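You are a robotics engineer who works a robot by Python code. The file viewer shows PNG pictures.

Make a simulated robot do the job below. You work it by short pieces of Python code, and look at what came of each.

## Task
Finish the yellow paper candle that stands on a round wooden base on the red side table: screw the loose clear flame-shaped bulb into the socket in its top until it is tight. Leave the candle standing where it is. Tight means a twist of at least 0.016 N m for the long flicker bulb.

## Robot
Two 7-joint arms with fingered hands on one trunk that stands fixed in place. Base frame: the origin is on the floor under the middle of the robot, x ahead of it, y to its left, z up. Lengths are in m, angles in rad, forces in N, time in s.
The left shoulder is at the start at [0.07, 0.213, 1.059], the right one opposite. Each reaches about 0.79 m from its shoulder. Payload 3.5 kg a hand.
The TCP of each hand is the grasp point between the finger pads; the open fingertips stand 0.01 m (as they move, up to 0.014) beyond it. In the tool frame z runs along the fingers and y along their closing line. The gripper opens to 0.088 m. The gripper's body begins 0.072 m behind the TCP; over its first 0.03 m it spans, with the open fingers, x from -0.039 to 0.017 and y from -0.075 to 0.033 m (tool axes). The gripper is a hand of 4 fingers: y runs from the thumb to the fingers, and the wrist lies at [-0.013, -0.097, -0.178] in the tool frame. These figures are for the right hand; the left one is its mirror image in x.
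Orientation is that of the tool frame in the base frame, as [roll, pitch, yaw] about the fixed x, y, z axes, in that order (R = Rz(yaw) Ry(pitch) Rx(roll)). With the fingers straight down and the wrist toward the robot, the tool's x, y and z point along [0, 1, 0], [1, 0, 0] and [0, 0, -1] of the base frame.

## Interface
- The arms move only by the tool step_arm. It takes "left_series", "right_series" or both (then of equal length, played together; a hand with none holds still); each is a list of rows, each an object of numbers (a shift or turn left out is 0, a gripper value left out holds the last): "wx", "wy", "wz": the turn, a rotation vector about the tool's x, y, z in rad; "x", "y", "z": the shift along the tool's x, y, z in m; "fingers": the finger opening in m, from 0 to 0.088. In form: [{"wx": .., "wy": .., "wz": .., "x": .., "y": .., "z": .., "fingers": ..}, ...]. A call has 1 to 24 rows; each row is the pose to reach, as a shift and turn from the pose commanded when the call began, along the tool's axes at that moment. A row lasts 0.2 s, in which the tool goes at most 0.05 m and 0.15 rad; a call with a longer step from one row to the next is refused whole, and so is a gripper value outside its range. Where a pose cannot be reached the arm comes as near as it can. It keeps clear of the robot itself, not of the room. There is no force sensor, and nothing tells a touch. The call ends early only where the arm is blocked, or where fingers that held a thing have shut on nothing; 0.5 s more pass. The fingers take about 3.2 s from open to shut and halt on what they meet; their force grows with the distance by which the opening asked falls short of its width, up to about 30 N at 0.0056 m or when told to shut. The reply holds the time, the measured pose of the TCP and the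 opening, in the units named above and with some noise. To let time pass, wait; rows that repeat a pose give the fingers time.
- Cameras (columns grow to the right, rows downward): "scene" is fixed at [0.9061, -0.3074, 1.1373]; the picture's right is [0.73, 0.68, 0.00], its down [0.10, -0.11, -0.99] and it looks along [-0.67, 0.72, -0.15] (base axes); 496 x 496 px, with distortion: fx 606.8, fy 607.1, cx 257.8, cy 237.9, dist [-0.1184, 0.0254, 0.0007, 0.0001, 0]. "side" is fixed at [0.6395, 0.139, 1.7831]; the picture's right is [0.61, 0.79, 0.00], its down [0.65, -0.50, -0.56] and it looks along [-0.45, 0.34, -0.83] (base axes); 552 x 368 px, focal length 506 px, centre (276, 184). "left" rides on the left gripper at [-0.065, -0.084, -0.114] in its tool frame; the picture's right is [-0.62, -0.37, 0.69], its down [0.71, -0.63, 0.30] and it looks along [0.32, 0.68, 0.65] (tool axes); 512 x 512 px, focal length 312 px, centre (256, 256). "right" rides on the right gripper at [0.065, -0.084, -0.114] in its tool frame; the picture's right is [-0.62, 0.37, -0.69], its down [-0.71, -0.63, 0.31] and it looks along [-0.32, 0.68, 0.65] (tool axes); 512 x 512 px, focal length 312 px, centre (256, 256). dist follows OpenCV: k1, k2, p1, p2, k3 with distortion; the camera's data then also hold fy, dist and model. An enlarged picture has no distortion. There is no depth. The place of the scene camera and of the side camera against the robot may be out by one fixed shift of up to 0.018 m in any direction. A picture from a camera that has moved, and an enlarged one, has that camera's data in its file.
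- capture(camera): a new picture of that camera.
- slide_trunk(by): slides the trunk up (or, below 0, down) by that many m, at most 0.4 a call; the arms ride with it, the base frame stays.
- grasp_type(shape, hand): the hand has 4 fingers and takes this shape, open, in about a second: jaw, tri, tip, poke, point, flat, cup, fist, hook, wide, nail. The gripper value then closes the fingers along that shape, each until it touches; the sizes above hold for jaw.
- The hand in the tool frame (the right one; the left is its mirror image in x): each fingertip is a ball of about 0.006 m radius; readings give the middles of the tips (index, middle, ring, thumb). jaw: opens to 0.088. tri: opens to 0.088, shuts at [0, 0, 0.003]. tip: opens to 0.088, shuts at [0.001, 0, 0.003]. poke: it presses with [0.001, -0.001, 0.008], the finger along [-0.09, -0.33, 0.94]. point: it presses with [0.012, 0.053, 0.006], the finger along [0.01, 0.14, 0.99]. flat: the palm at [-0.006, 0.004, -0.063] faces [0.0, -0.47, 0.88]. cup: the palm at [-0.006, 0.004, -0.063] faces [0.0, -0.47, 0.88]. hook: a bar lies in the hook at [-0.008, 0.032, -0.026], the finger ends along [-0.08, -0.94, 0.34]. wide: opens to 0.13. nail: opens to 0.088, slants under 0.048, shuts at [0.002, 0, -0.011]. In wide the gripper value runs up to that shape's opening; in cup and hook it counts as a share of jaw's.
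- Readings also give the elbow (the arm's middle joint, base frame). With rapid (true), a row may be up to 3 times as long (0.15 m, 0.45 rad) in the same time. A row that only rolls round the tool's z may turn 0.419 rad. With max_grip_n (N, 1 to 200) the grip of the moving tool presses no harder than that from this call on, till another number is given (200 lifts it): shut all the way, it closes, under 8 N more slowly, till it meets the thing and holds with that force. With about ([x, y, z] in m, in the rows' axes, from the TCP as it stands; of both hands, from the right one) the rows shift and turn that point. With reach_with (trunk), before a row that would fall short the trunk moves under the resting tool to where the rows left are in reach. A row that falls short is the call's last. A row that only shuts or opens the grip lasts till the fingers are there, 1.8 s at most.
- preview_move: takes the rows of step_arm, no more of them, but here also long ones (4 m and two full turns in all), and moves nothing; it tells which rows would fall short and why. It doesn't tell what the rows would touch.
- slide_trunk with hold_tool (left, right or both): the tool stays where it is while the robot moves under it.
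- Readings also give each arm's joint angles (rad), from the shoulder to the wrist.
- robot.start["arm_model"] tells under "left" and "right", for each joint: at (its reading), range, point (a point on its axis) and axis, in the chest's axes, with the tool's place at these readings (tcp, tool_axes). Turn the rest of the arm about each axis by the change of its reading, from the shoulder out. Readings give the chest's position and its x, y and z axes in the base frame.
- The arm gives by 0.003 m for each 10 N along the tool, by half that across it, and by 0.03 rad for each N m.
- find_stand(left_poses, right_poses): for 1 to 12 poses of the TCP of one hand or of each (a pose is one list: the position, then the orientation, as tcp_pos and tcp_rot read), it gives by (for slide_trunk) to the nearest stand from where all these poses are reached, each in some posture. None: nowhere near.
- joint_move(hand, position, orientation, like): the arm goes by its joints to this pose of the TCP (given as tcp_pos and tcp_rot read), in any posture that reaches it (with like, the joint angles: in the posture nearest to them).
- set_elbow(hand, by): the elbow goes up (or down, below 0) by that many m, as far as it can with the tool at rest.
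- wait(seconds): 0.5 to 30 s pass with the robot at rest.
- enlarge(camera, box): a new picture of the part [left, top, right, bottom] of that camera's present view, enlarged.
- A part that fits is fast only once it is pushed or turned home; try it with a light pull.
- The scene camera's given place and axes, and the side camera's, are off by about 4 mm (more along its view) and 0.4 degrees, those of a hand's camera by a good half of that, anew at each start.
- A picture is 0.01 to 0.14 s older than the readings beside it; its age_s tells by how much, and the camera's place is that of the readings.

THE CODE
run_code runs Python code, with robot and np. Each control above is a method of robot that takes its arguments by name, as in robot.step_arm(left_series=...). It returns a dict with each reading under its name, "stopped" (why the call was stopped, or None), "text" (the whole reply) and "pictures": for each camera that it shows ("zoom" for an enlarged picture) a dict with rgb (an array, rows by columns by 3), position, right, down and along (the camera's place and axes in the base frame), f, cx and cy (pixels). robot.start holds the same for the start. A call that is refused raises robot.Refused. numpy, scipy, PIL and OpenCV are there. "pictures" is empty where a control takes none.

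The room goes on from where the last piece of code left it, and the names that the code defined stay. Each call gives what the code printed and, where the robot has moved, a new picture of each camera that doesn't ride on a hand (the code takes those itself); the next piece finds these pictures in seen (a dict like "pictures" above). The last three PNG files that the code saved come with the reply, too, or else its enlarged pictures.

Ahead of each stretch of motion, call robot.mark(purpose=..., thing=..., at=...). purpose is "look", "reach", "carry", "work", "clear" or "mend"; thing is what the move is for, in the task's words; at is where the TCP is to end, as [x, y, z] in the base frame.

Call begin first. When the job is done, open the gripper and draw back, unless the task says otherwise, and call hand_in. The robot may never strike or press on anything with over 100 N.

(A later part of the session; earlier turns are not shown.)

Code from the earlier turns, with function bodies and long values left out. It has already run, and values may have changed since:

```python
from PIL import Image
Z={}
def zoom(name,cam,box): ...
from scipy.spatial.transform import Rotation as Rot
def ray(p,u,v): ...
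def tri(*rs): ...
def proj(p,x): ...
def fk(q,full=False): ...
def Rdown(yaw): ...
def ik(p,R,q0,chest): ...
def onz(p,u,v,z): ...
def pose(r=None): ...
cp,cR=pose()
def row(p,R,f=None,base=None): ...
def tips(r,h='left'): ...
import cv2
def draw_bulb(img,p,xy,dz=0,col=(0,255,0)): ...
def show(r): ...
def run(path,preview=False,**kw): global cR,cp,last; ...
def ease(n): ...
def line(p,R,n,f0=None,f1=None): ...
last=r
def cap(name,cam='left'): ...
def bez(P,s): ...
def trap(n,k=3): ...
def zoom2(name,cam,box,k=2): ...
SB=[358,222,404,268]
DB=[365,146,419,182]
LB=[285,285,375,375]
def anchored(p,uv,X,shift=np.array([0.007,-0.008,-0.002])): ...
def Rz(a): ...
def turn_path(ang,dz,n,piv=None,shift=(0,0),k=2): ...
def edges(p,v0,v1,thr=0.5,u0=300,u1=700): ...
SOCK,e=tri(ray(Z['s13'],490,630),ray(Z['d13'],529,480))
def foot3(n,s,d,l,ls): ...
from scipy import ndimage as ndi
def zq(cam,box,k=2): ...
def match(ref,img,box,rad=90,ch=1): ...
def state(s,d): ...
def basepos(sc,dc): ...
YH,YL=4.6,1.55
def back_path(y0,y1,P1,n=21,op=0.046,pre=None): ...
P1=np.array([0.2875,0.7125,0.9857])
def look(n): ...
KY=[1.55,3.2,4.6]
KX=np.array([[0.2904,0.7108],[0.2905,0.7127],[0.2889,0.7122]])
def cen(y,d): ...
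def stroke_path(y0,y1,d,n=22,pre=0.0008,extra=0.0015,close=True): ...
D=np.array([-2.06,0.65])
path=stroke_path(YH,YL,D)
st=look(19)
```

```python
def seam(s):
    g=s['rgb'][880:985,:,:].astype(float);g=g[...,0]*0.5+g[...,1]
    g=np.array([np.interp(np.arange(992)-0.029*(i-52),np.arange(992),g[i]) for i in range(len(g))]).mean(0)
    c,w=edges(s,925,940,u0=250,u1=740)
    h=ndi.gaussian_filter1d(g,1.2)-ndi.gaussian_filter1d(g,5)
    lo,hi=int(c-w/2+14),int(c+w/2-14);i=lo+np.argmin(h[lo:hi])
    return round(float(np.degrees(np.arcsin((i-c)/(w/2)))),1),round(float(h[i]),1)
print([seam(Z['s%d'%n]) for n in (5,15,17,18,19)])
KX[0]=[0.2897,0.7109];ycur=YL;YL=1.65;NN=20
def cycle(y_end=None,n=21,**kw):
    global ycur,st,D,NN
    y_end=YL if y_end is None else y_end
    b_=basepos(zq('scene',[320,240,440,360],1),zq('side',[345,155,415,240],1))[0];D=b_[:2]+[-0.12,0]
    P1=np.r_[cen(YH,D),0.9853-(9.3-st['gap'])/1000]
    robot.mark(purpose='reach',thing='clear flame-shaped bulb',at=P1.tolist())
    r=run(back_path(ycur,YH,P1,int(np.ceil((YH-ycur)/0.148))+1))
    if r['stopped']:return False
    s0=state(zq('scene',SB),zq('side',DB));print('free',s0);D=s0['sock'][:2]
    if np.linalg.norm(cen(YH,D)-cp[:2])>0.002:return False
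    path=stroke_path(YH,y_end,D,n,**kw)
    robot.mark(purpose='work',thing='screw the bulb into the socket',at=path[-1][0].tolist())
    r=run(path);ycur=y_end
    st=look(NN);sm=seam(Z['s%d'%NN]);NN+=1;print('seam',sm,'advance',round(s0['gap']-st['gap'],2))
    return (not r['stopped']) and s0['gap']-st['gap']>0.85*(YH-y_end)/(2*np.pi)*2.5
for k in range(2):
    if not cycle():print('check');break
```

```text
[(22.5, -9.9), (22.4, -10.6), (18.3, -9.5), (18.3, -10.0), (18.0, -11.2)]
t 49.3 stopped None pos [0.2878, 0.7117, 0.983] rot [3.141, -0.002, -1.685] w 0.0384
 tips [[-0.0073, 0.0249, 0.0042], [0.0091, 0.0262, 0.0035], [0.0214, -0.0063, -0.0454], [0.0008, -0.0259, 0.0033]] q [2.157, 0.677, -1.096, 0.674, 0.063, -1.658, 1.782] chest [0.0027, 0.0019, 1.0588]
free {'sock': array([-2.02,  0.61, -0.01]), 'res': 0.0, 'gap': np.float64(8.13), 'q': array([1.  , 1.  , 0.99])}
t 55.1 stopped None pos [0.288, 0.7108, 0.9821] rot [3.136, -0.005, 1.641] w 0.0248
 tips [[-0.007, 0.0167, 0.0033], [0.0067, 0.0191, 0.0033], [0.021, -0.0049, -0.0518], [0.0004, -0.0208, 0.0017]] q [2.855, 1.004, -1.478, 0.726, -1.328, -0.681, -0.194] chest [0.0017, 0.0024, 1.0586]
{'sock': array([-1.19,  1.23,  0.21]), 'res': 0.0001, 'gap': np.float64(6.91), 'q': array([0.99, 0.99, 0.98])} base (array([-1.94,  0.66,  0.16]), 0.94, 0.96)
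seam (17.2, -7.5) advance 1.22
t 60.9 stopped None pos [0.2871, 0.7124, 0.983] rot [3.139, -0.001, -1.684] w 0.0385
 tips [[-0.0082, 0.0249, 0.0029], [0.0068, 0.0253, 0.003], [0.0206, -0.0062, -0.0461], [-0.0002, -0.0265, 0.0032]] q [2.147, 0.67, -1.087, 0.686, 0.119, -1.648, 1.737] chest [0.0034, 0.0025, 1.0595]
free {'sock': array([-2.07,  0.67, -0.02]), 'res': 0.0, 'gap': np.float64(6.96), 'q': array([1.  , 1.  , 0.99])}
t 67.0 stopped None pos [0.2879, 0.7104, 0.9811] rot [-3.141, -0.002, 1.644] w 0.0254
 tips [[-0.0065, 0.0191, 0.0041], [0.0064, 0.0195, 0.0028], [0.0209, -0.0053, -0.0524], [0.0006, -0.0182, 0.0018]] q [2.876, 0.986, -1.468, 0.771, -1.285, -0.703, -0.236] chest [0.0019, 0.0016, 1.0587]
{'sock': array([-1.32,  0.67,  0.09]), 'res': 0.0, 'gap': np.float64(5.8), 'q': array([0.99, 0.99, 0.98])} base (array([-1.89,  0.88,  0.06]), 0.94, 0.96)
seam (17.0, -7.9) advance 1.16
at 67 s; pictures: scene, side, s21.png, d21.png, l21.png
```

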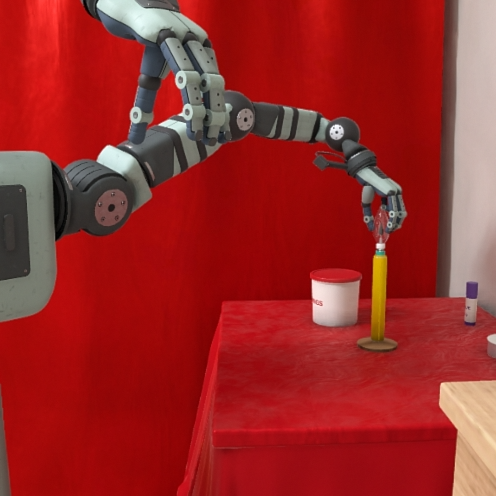

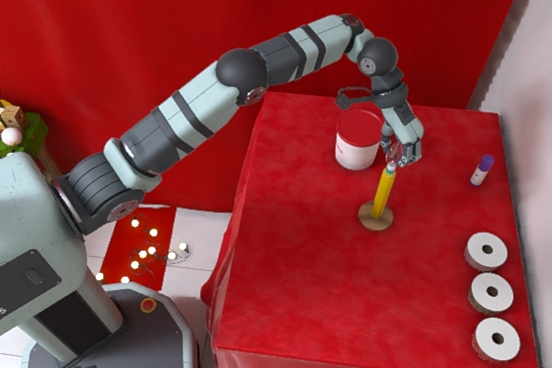

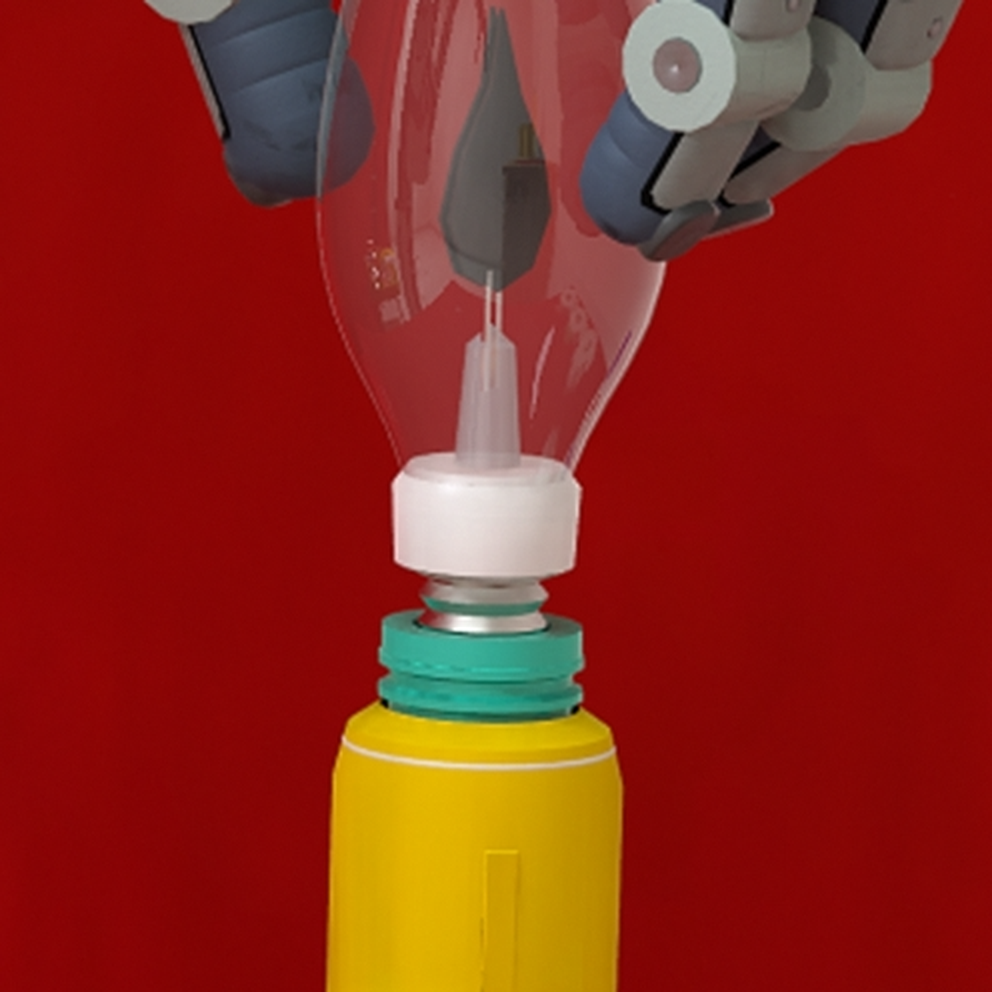

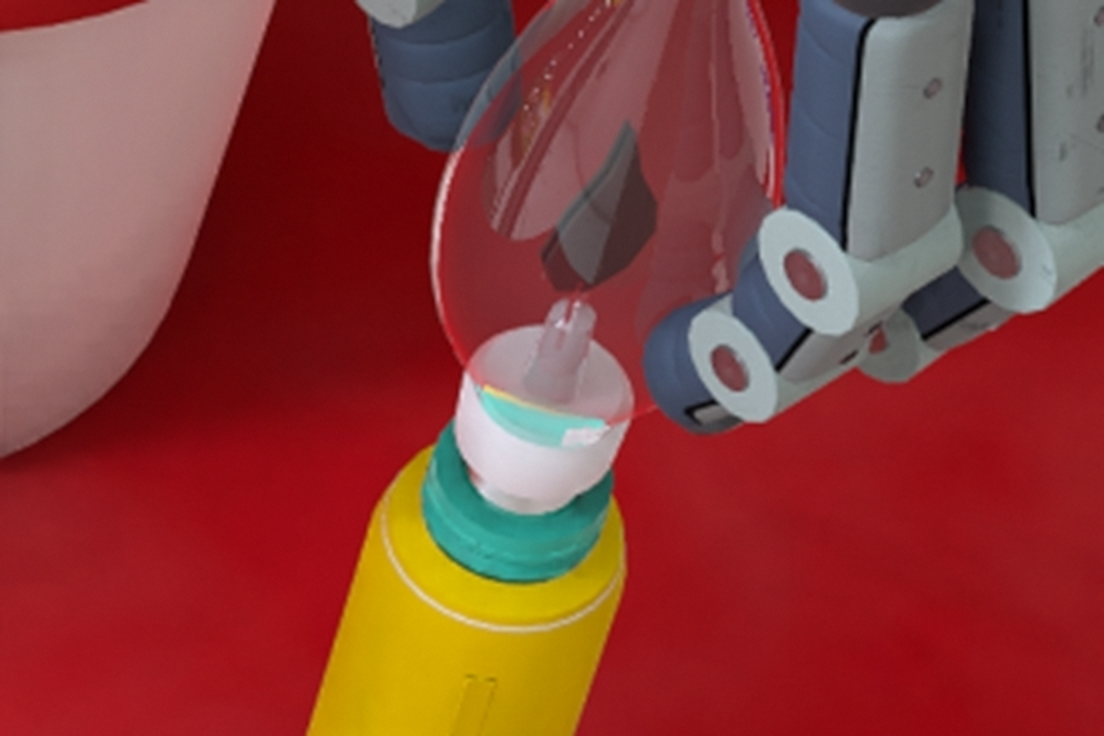

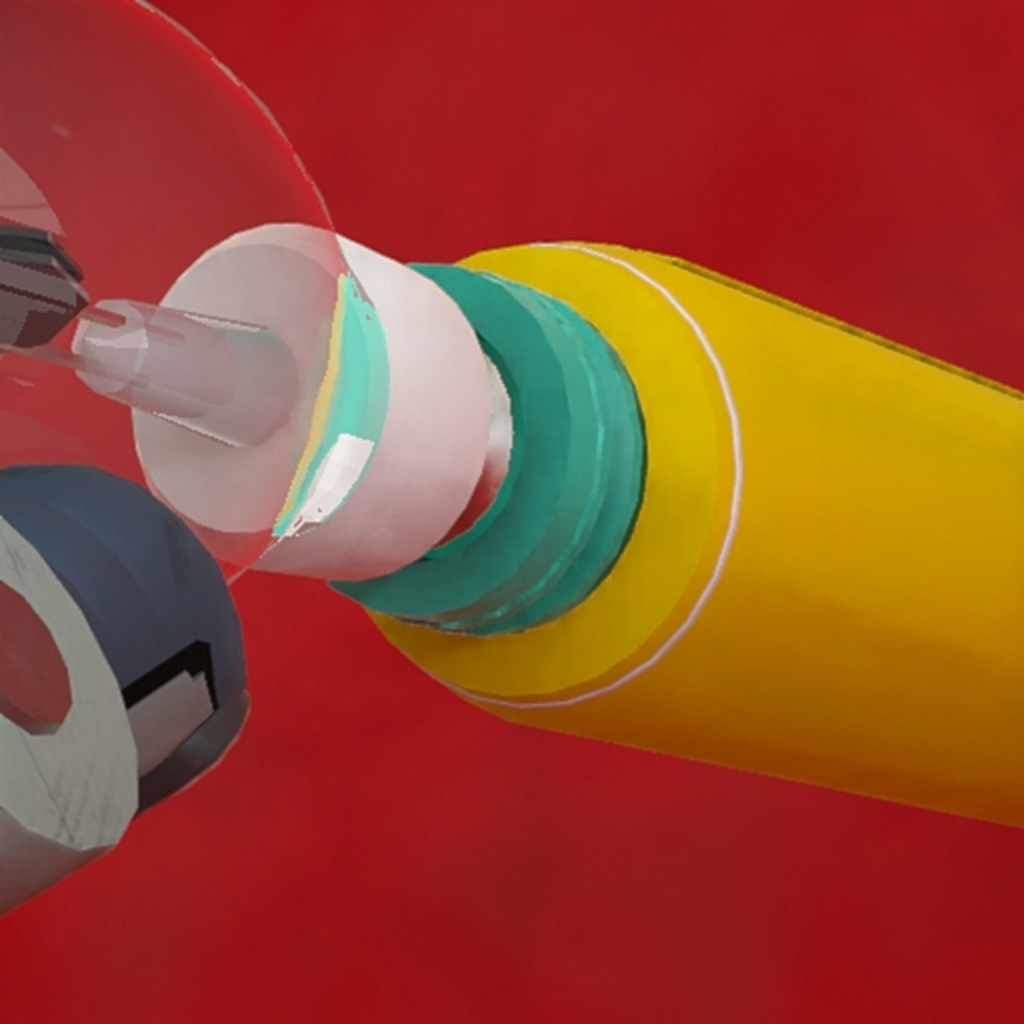

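```python
KX[0]=[0.2890,0.7107]
for k in range(3):
    if not cycle():print('check');break
```

```text
t 72.7 stopped None pos [0.2872, 0.7125, 0.9811] rot [3.141, -0.001, -1.684] w 0.0396
 tips [[-0.007, 0.0257, 0.0044], [0.0069, 0.0256, 0.0026], [0.0211, -0.0064, -0.0457], [0.0001, -0.0253, 0.003]] q [2.149, 0.675, -1.087, 0.677, 0.101, -1.653, 1.751] chest [0.0036, 0.0023, 1.057]
free {'sock': array([-2.01,  0.84, -0.01]), 'res': 0.0, 'gap': np.float64(5.79), 'q': array([1.  , 1.  , 0.99])}
t 78.7 stopped None pos [0.2884, 0.7118, 0.979] rot [3.14, -0.003, 1.652] w 0.0256
 tips [[-0.0079, 0.0182, 0.0032], [0.007, 0.0193, 0.003], [0.0211, -0.0053, -0.0529], [0.0006, -0.02, 0.0039]] q [2.854, 0.991, -1.485, 0.756, -1.309, -0.672, -0.213] chest [0.003, 0.0017, 1.0584]
{'sock': array([-1.75,  1.89,  0.07]), 'res': 0.0, 'gap': np.float64(4.58), 'q': array([0.99, 0.99, 0.98])} base (array([-2.05,  1.59,  0.07]), 0.94, 0.96)
seam (15.4, -7.5) advance 1.21
t 84.4 stopped None pos [0.2874, 0.7132, 0.9812] rot [3.138, -0.003, -1.686] w 0.0382
 tips [[-0.0071, 0.0252, 0.0029], [0.0071, 0.025, 0.0027], [0.021, -0.0066, -0.0456], [0.0, -0.0264, 0.003]] q [2.145, 0.682, -1.087, 0.667, 0.077, -1.656, 1.775] chest [0.0026, 0.0028, 1.059]
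free {'sock': array([-2.09,  1.57, -0.01]), 'res': 0.0, 'gap': np.float64(4.59), 'q': array([1.  , 1.  , 0.99])}
t 90.1 stopped None pos [0.2873, 0.7119, 0.9778] rot [-3.138, -0.003, 1.646] w 0.0273
 tips [[-0.0075, 0.0194, 0.0023], [0.0062, 0.0191, 0.0029], [0.0214, -0.0055, -0.0522], [-0.0004, -0.0206, 0.0029]] q [2.845, 0.997, -1.492, 0.744, -1.325, -0.667, -0.202] chest [0.0018, 0.0039, 1.0591]
{'sock': array([-2.35,  2.12,  0.19]), 'res': 0.0, 'gap': np.float64(3.41), 'q': array([0.99, 0.98, 0.98])} base (array([-1.75,  3.11,  0.2 ]), 0.93, 0.95)
seam (11.7, -9.1) advance 1.18
t 95.7 stopped None pos [0.2888, 0.7146, 0.9794] rot [-3.141, 0.005, -1.683] w 0.0384
 tips [[-0.0076, 0.025, 0.0033], [0.0064, 0.0256, 0.003], [0.021, -0.006, -0.048], [-0.0002, -0.0254, 0.002]] q [2.147, 0.681, -1.082, 0.675, 0.099, -1.644, 1.761] chest [0.0027, 0.0019, 1.0577]
free {'sock': array([-1.7 ,  3.17, -0.01]), 'res': 0.0, 'gap': np.float64(3.4), 'q': array([1.  , 1.  , 0.99])}
t 101.5 stopped None pos [0.2873, 0.7142, 0.9766] rot [3.134, -0.005, 1.642] w 0.0254
 tips [[-0.0071, 0.0179, 0.0034], [0.0064, 0.0181, 0.003], [0.0211, -0.0049, -0.0512], [0.0, -0.0198, 0.0019]] q [2.862, 1.009, -1.475, 0.733, -1.311, -0.686, -0.213] chest [0.0018, 0.0036, 1.0582]
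{'sock': array([-1.65,  3.2 , -0.04]), 'res': 0.0, 'gap': np.float64(2.24), 'q': array([0.99, 0.99, 0.98])} base (array([-1.72,  3.17, -0.02]), 0.93, 0.95)
seam (11.6, -8.6) advance 1.16
at 102 s; pictures: scene, side, s24.png, d24.png, l24.png
```

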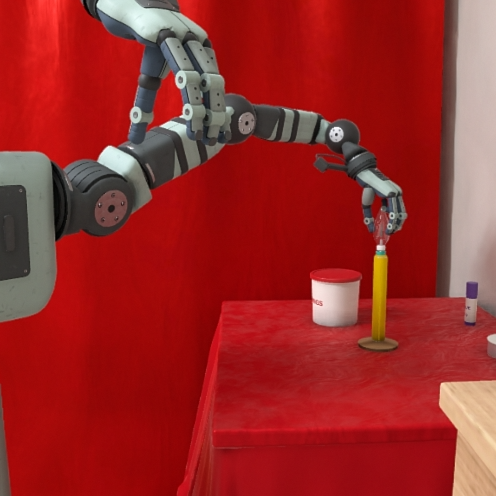

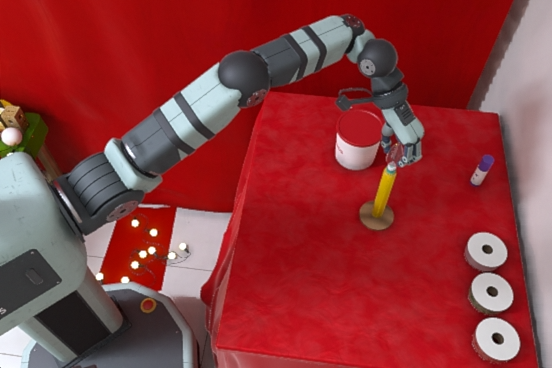

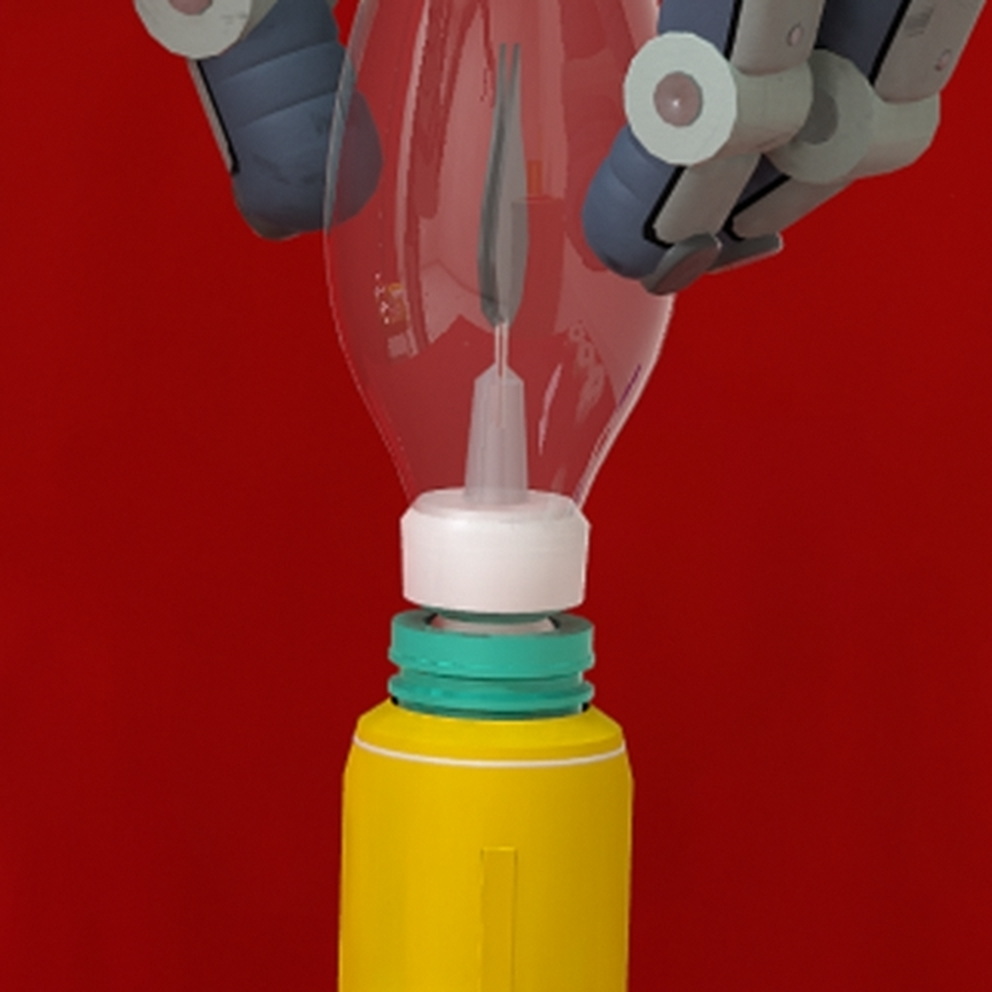

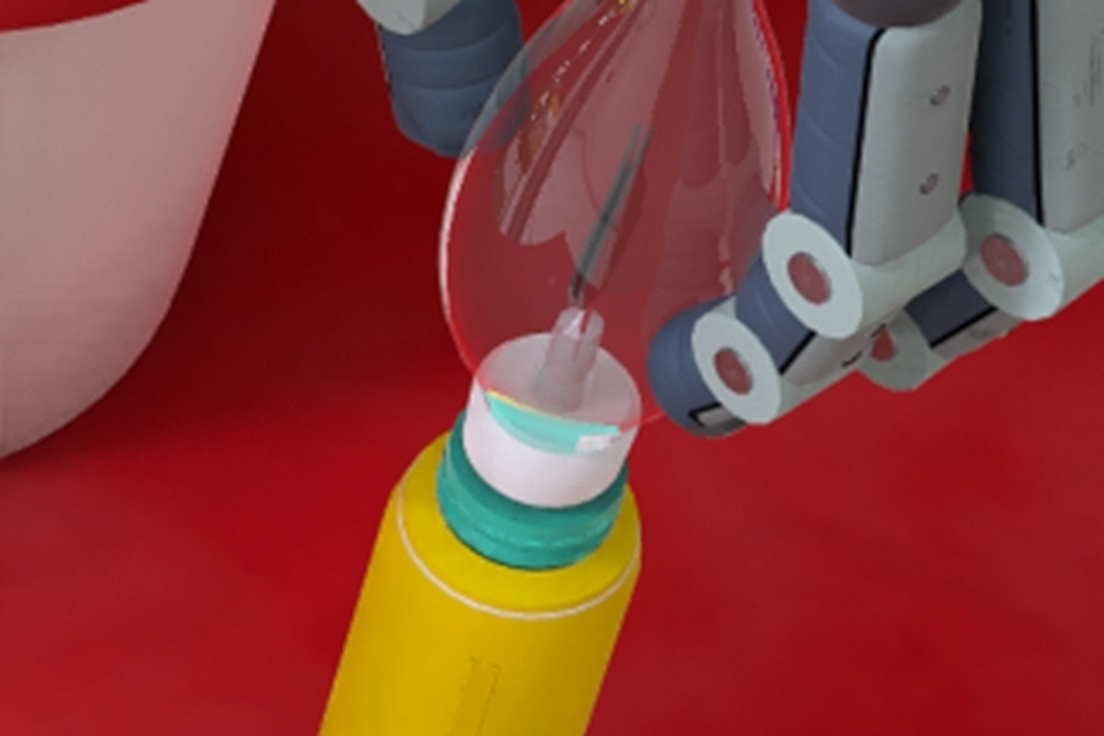

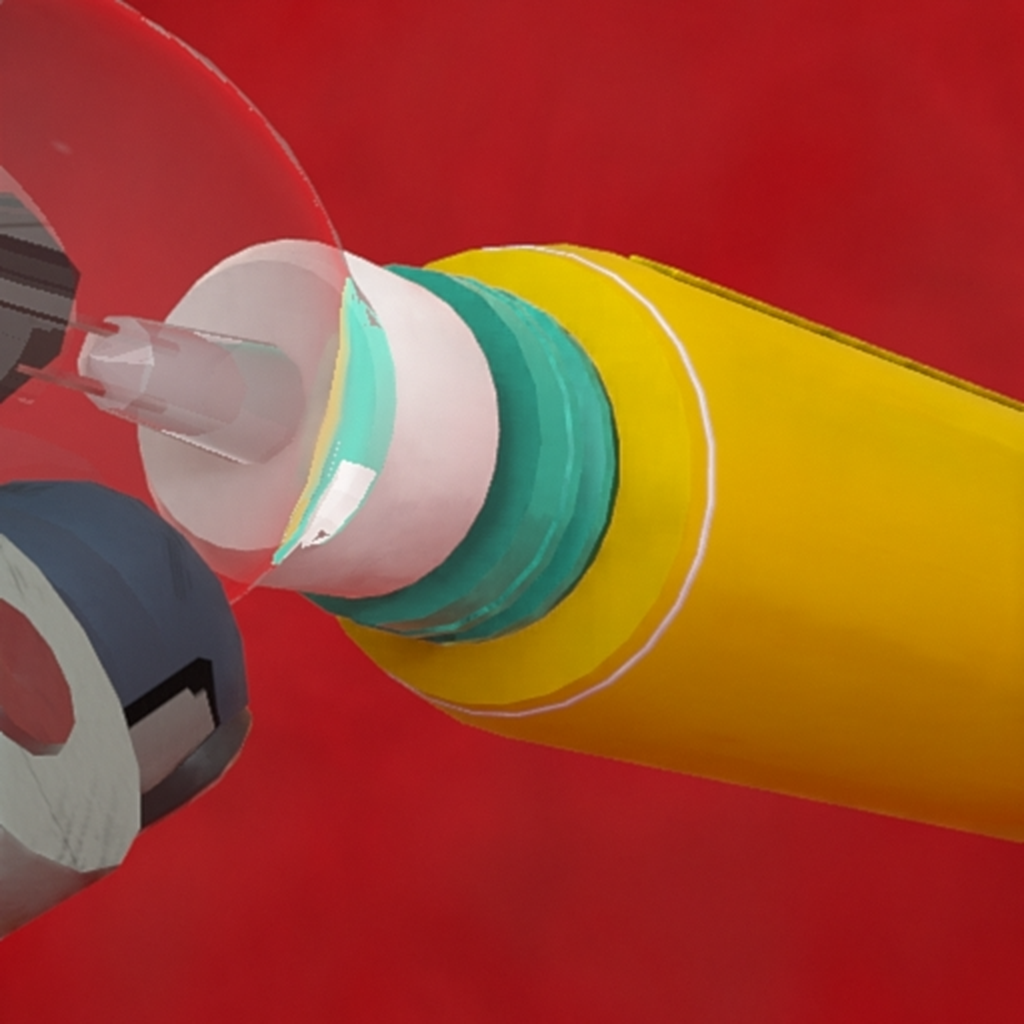

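```python
def part(y_end,n,extra,pre=0.0):
    global ycur,st,NN
    g0=st['gap'];path=stroke_path(ycur,y_end,D,n,pre=pre,extra=extra,close=False)
    robot.mark(purpose='work',thing='screw the bulb into the socket',at=path[-1][0].tolist())
    r=run(path);exp=(ycur-y_end)/(2*np.pi)*2.54;ycur=y_end
    st=look(NN);sm=seam(Z['s%d'%NN]);NN+=1;print('seam',sm,'advance',round(g0-st['gap'],2),'expected',round(exp,2))
    return sm[0],g0-st['gap']-exp
ok=cycle(3.1,12,extra=0.0008)
sm0=seam(Z['s%d'%(NN-1)])[0]
if ok and sm0>7:
    sm,dv=part(2.37,6,0.0008)
    if sm>sm0-4 and dv>-0.07:
        sm,dv=part(1.65,6,0.0013)
```

```text
t 107.3 stopped None pos [0.2861, 0.7153, 0.9785] rot [-3.141, -0.002, -1.684] w 0.0389
 tips [[-0.0063, 0.0254, 0.0042], [0.0072, 0.0253, 0.003], [0.0204, -0.0061, -0.0463], [-0.0011, -0.0264, 0.0024]] q [2.136, 0.691, -1.08, 0.656, 0.106, -1.656, 1.749] chest [0.003, 0.0026, 1.058]
free {'sock': array([-1.71,  3.19, -0.01]), 'res': 0.0, 'gap': np.float64(2.27), 'q': array([1.  , 1.  , 0.99])}
t 111.4 stopped None pos [0.2884, 0.7141, 0.9771] rot [-3.141, -0.002, 3.098] w 0.0263
 tips [[-0.0069, 0.0169, 0.0034], [0.0072, 0.0183, 0.0031], [0.0215, -0.0048, -0.0524], [-0.0015, -0.0198, 0.0027]] q [2.386, 0.358, -1.435, 1.529, -0.51, -0.356, 0.742] chest [0.0028, 0.0025, 1.0574]
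{'sock': array([-2.97,  2.76,  0.27]), 'res': 0.0, 'gap': np.float64(1.65), 'q': array([0.99, 1.  , 0.99])} base (array([-1.62,  3.  ,  0.26]), 0.95, 0.95)
seam (11.5, -16.7) advance 0.62
t 113.0 stopped None pos [0.2876, 0.7128, 0.9755] rot [3.14, -0.003, 2.367] w 0.0253
 tips [[-0.0069, 0.0169, 0.0034], [0.0072, 0.0183, 0.0031], [0.0215, -0.0048, -0.0524], [-0.0006, -0.0197, 0.0025]] q [2.553, 0.565, -1.557, 1.403, -0.935, -0.23, 0.093] chest [0.0023, 0.0025, 1.0578]
{'sock': array([-2.78,  3.89,  0.22]), 'res': 0.0001, 'gap': np.float64(1.33), 'q': array([0.99, 0.99, 0.99])} base (array([-1.77,  3.08,  0.23]), 0.97, 0.98)
seam (11.3, -10.2) advance 0.32 expected 0.3
t 114.8 stopped None pos [0.2866, 0.7117, 0.9746] rot [3.138, -0.006, 1.642] w 0.0257
 tips [[-0.0069, 0.0169, 0.0034], [0.0072, 0.0183, 0.0031], [0.0215, -0.0048, -0.0524], [-0.0006, -0.0197, 0.0025]] q [2.847, 1.009, -1.484, 0.737, -1.319, -0.667, -0.213] chest [0.0023, 0.002, 1.0577]
{'sock': array([-2.33,  3.3 ,  0.1 ]), 'res': 0.0, 'gap': np.float64(1.08), 'q': array([0.99, 0.98, 0.98])} base (array([-1.9 ,  3.02,  0.09]), 0.93, 0.95)
seam (11.2, -10.4) advance 0.25 expected 0.29
at 115 s; pictures: scene, side, s27.png, d27.png, l27.png
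```

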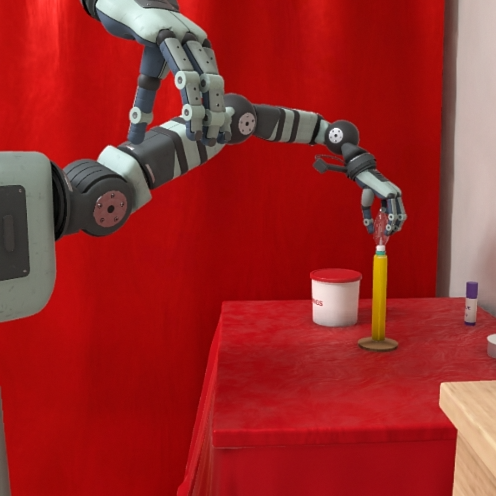

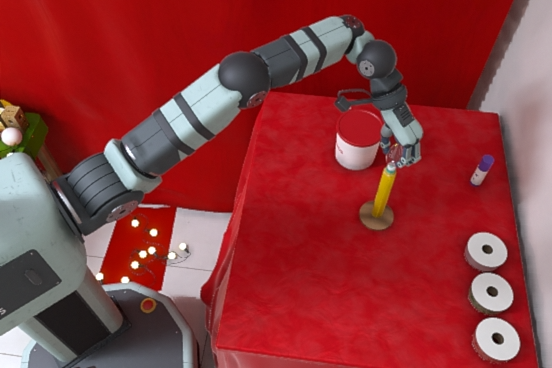

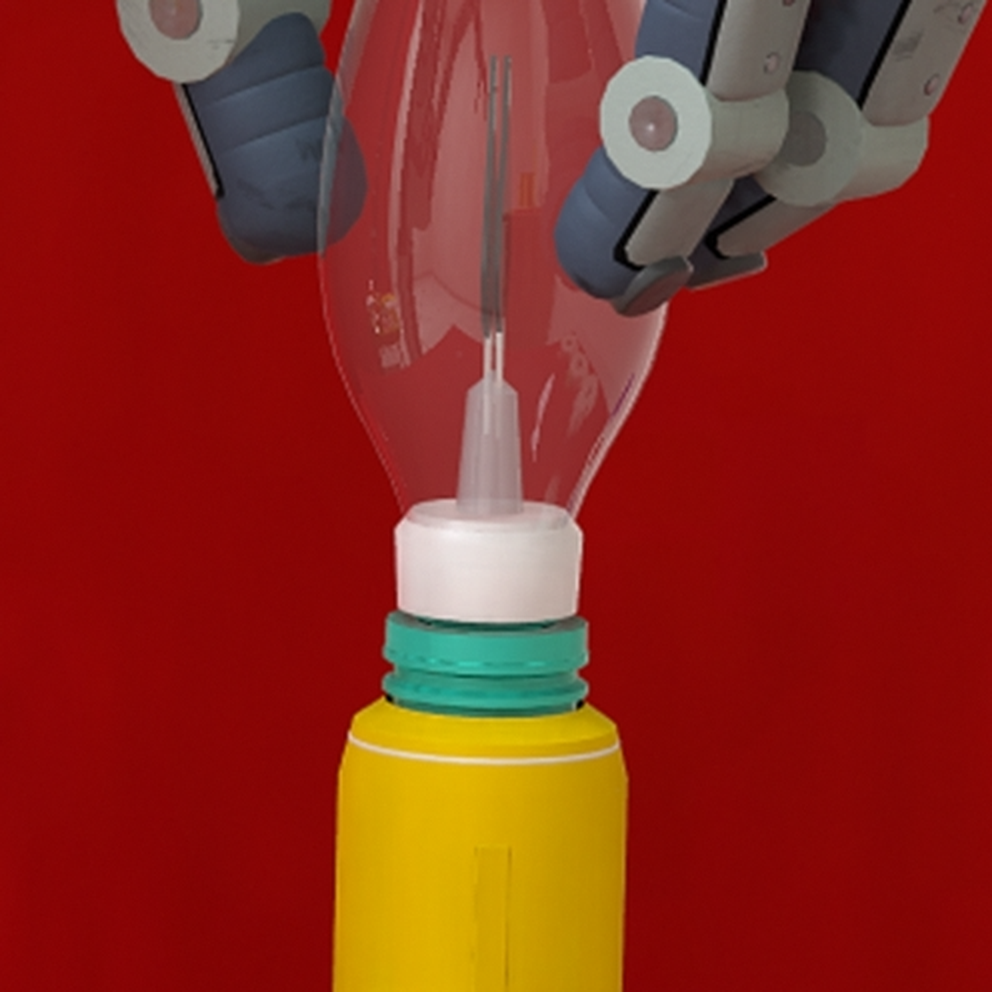

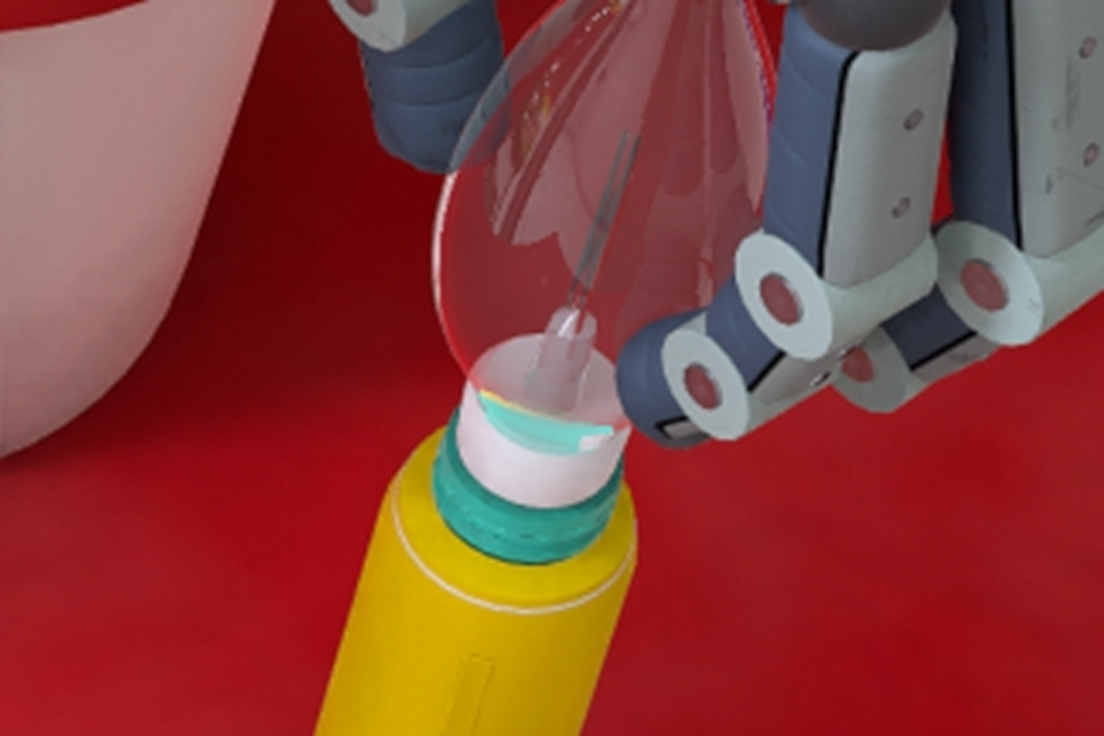

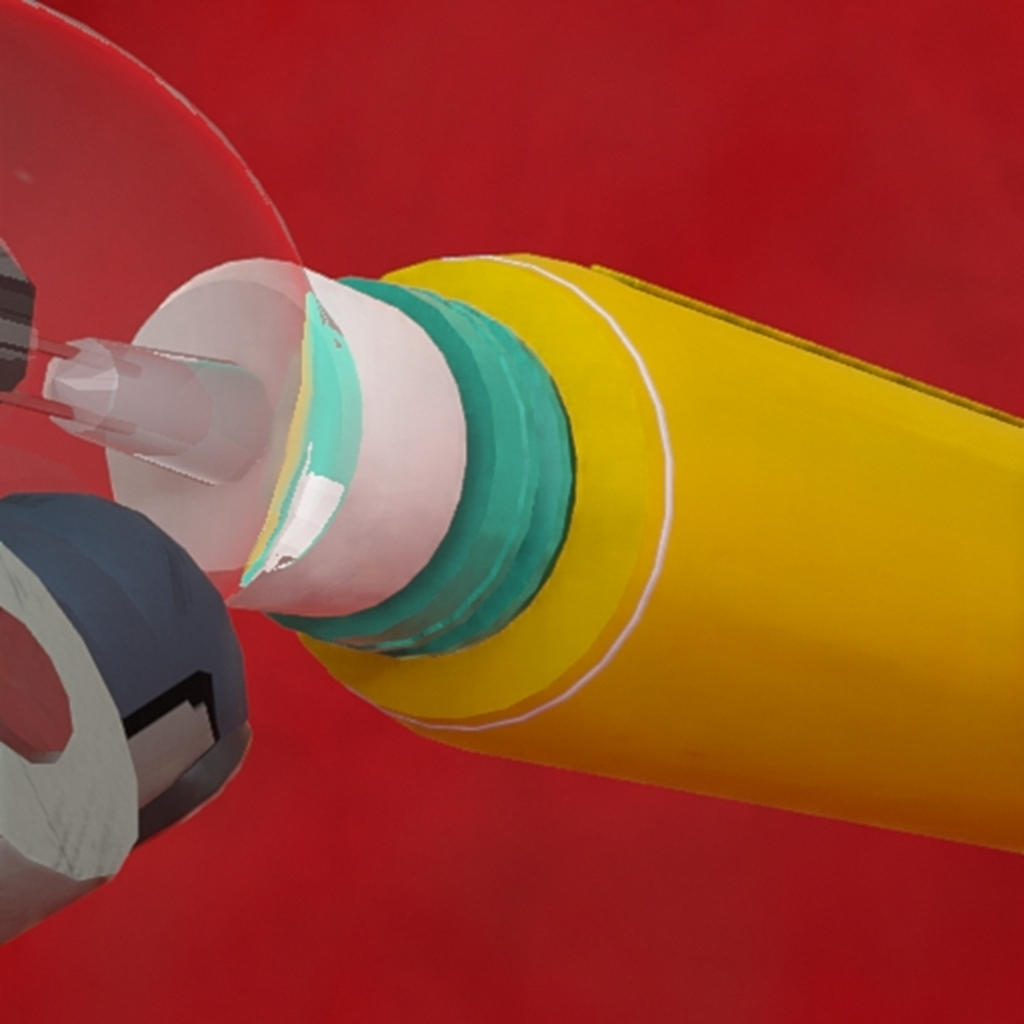

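```python
KY=[1.55,2.37,3.15,4.6];KX=np.array([[0.2893,0.7105],[0.2906,0.7110],[0.2915,0.7128],[0.2889,0.7122]])
def tiltnow():
    b_=basepos(zq('scene',[320,240,440,360],1),zq('side',[345,155,415,240],1))[0]
    return st['sock'][:2]-b_[:2]
ok=cycle(3.7,8,extra=0.0005)
sm0=seam(Z['s%d'%(NN-1)])[0]
if ok and sm0>8:
    for y in (3.3,2.9,2.55,2.25,1.95):
        D=D-tiltnow()
        sm,dv=part(y,4,0.0006)
        if sm<sm0-2.5 or dv<-0.06:break
```

```text
t 120.5 stopped None pos [0.2897, 0.7139, 0.9767] rot [-3.138, 0.002, -1.683] w 0.0394
 tips [[-0.0072, 0.0261, 0.0043], [0.0067, 0.0248, 0.0035], [0.0215, -0.0058, -0.046], [-0.0004, -0.0267, 0.0032]] q [2.14, 0.684, -1.075, 0.67, 0.108, -1.644, 1.756] chest [0.0029, 0.0027, 1.0586]
free {'sock': array([-1.83,  3.1 , -0.01]), 'res': 0.0, 'gap': np.float64(1.12), 'q': array([1.  , 0.99, 0.99])}
t 124.0 stopped None pos [0.2892, 0.7137, 0.976] rot [3.142, 0.001, -2.585] w 0.0267
 tips [[-0.0081, 0.0191, 0.003], [0.0073, 0.0186, 0.0032], [0.021, -0.0048, -0.0521], [-0.0001, -0.019, 0.0025]] q [2.285, 0.363, -1.326, 1.354, -0.288, -0.766, 1.271] chest [0.0021, 0.0021, 1.059]
{'sock': array([-1.65,  3.55,  0.12]), 'res': 0.0001, 'gap': np.float64(0.74), 'q': array([1.  , 1.  , 0.99])} base (array([-1.77,  3.08,  0.07]), 0.93, 0.94)
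seam (11.6, -16.6) advance 0.38
t 125.1 stopped None pos [0.2882, 0.7136, 0.9761] rot [-3.139, -0.006, -2.982] w 0.0268
 tips [[-0.0081, 0.0191, 0.003], [0.0073, 0.0186, 0.0032], [0.021, -0.0048, -0.0521], [-0.0001, -0.019, 0.0025]] q [2.337, 0.339, -1.398, 1.494, -0.426, -0.471, 0.935] chest [0.0018, 0.0021, 1.059]
{'sock': array([-1.72,  3.41,  0.03]), 'res': 0.0, 'gap': np.float64(0.54), 'q': array([1.  , 1.  , 0.99])} base (array([-1.79,  3.09,  0.  ]), 0.94, 0.94)
seam (11.8, -15.9) advance 0.2 expected 0.16
t 126.2 stopped None pos [0.2882, 0.7137, 0.9756] rot [-3.141, 0.002, 2.896] w 0.0268
 tips [[-0.0081, 0.0191, 0.003], [0.0073, 0.0186, 0.0032], [0.021, -0.0048, -0.0521], [-0.0001, -0.019, 0.0025]] q [2.428, 0.398, -1.466, 1.536, -0.613, -0.269, 0.553] chest [0.0015, 0.0028, 1.0584]
{'sock': array([-1.37,  3.57,  0.12]), 'res': 0.0, 'gap': np.float64(0.38), 'q': array([1.  , 1.  , 0.99])} base (array([-1.77,  3.12,  0.06]), 0.96, 0.96)
seam (11.5, -17.5) advance 0.16 expected 0.16
t 127.4 stopped None pos [0.2872, 0.7115, 0.9748] rot [3.136, 0.0, 2.545] w 0.027
 tips [[-0.0071, 0.0192, 0.0022], [0.0073, 0.0186, 0.0032], [0.021, -0.0048, -0.0521], [-0.0001, -0.019, 0.0025]] q [2.519, 0.494, -1.522, 1.491, -0.808, -0.209, 0.22] chest [0.0014, 0.0033, 1.0584]
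{'sock': array([-1.88,  2.79,  0.02]), 'res': 0.0, 'gap': np.float64(0.3), 'q': array([1.  , 1.  , 0.99])} base (array([-1.85,  3.13, -0.02]), 0.97, 0.98)
seam (10.9, -10.5) advance 0.08 expected 0.14
at 127 s; pictures: scene, side, s31.png, d31.png, l31.png
```

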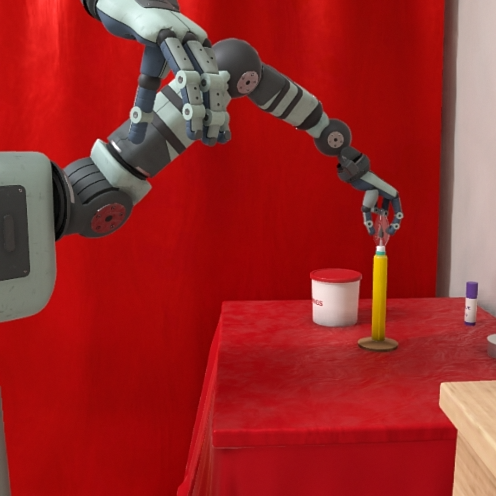

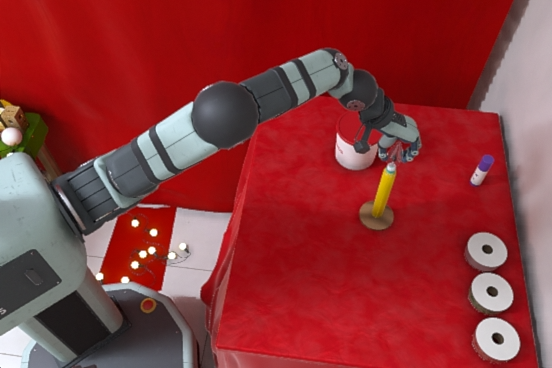

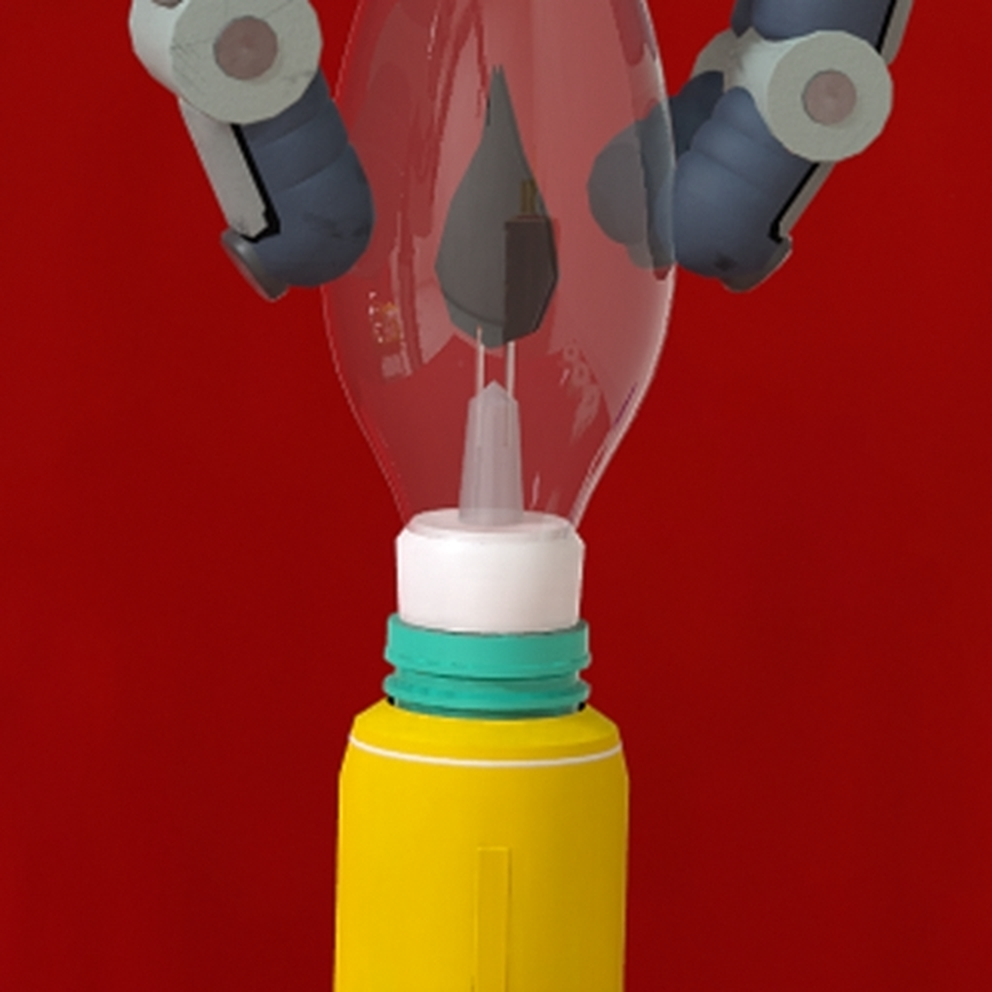

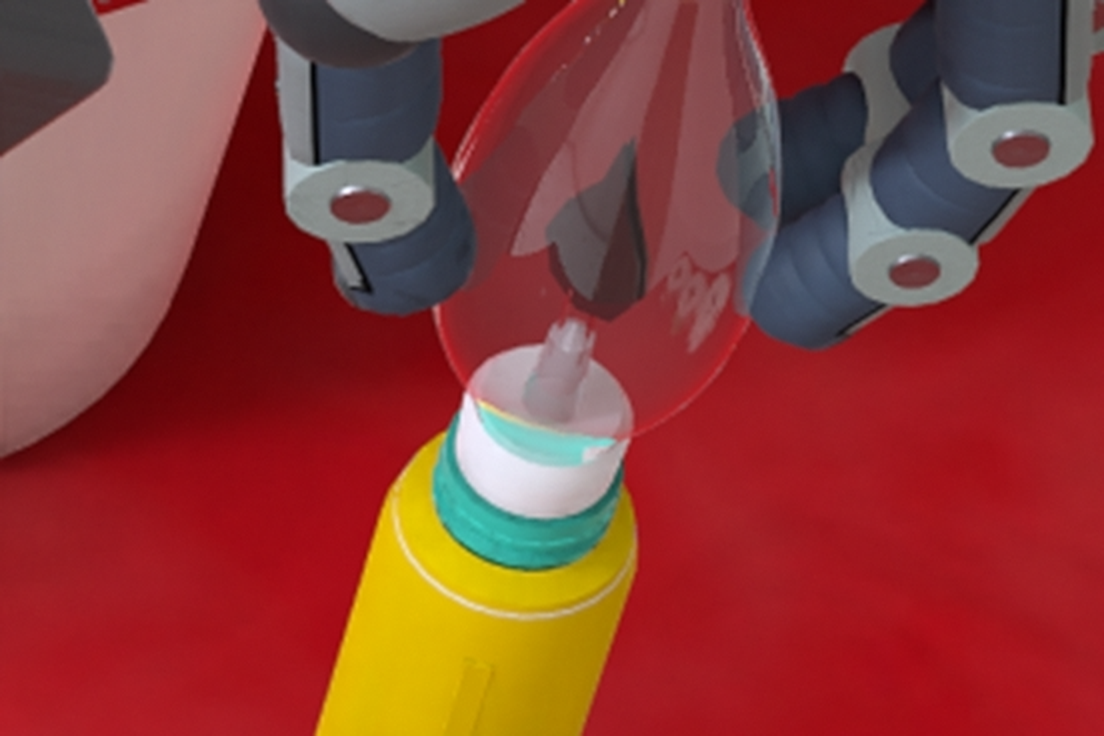

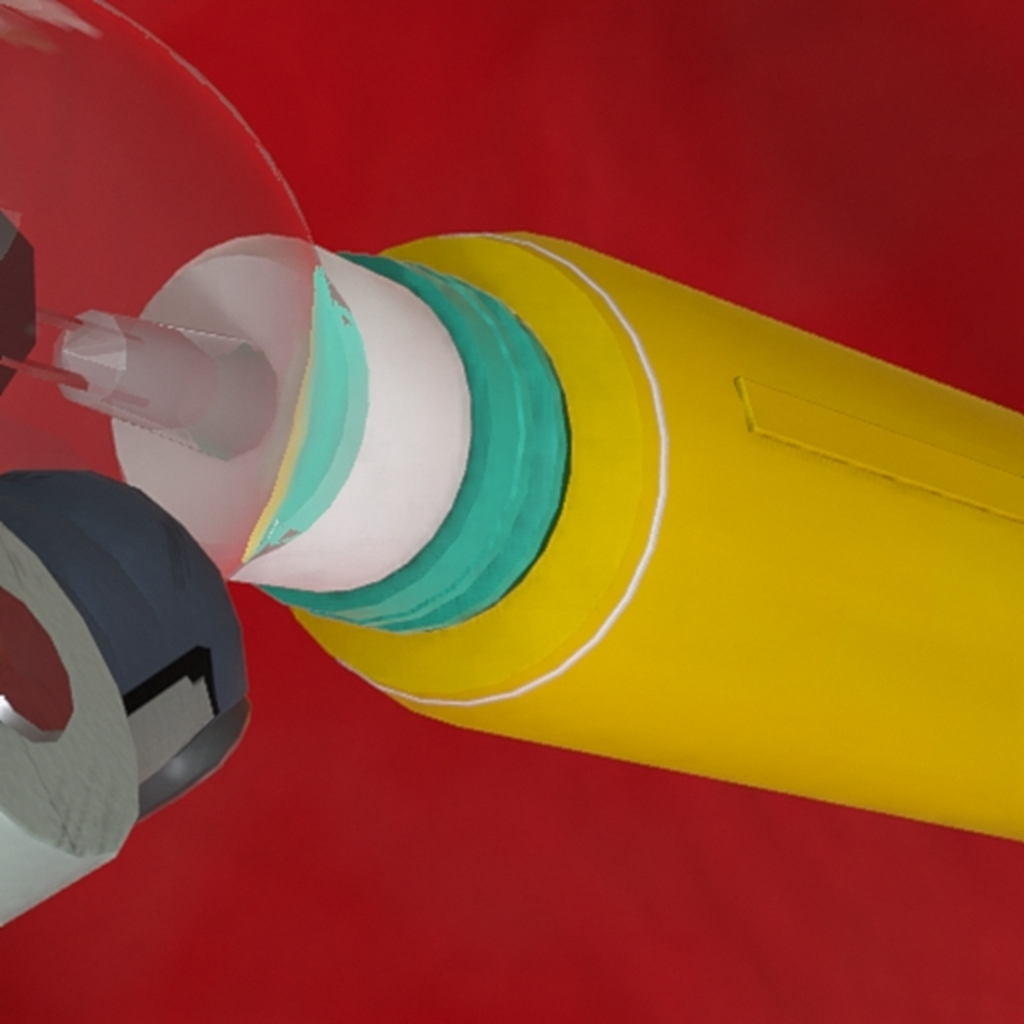

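```python
D=D-tiltnow()
sm,dv=part(2.28,4,0.0007)
def strip(ns):
    W=Image.new('RGB',(480*len(ns),480+520))
    for i,n in enumerate(ns):
        W.paste(Image.fromarray(Z['l%d'%n]['rgb'][200:520,0:320]).resize((480,480),Image.LANCZOS),(480*i,0))
        W.paste(Image.fromarray(Z['s%d'%n]['rgb'][170:430,375:615]).resize((480,520),Image.LANCZOS),(480*i,480))
    W.save('strip.png')
strip([29,30,31,32])
```

```text
t 128.4 stopped None pos [0.2888, 0.7116, 0.9746] rot [3.136, -0.001, 2.28] w 0.0272
 tips [[-0.0072, 0.0181, 0.0034], [0.0073, 0.0186, 0.0032], [0.021, -0.0048, -0.0521], [-0.0001, -0.019, 0.0025]] q [2.592, 0.597, -1.552, 1.382, -0.963, -0.248, 0.009] chest [0.0011, 0.0033, 1.0584]
{'sock': array([-1.59,  2.25,  0.09]), 'res': 0.0, 'gap': np.float64(0.21), 'q': array([0.99, 0.98, 0.98])} base (array([-1.82,  3.07,  0.06]), 0.97, 0.97)
seam (10.9, -7.2) advance 0.09 expected 0.11
at 128 s; pictures: scene, side, d32.png, l32.png, strip.png
```

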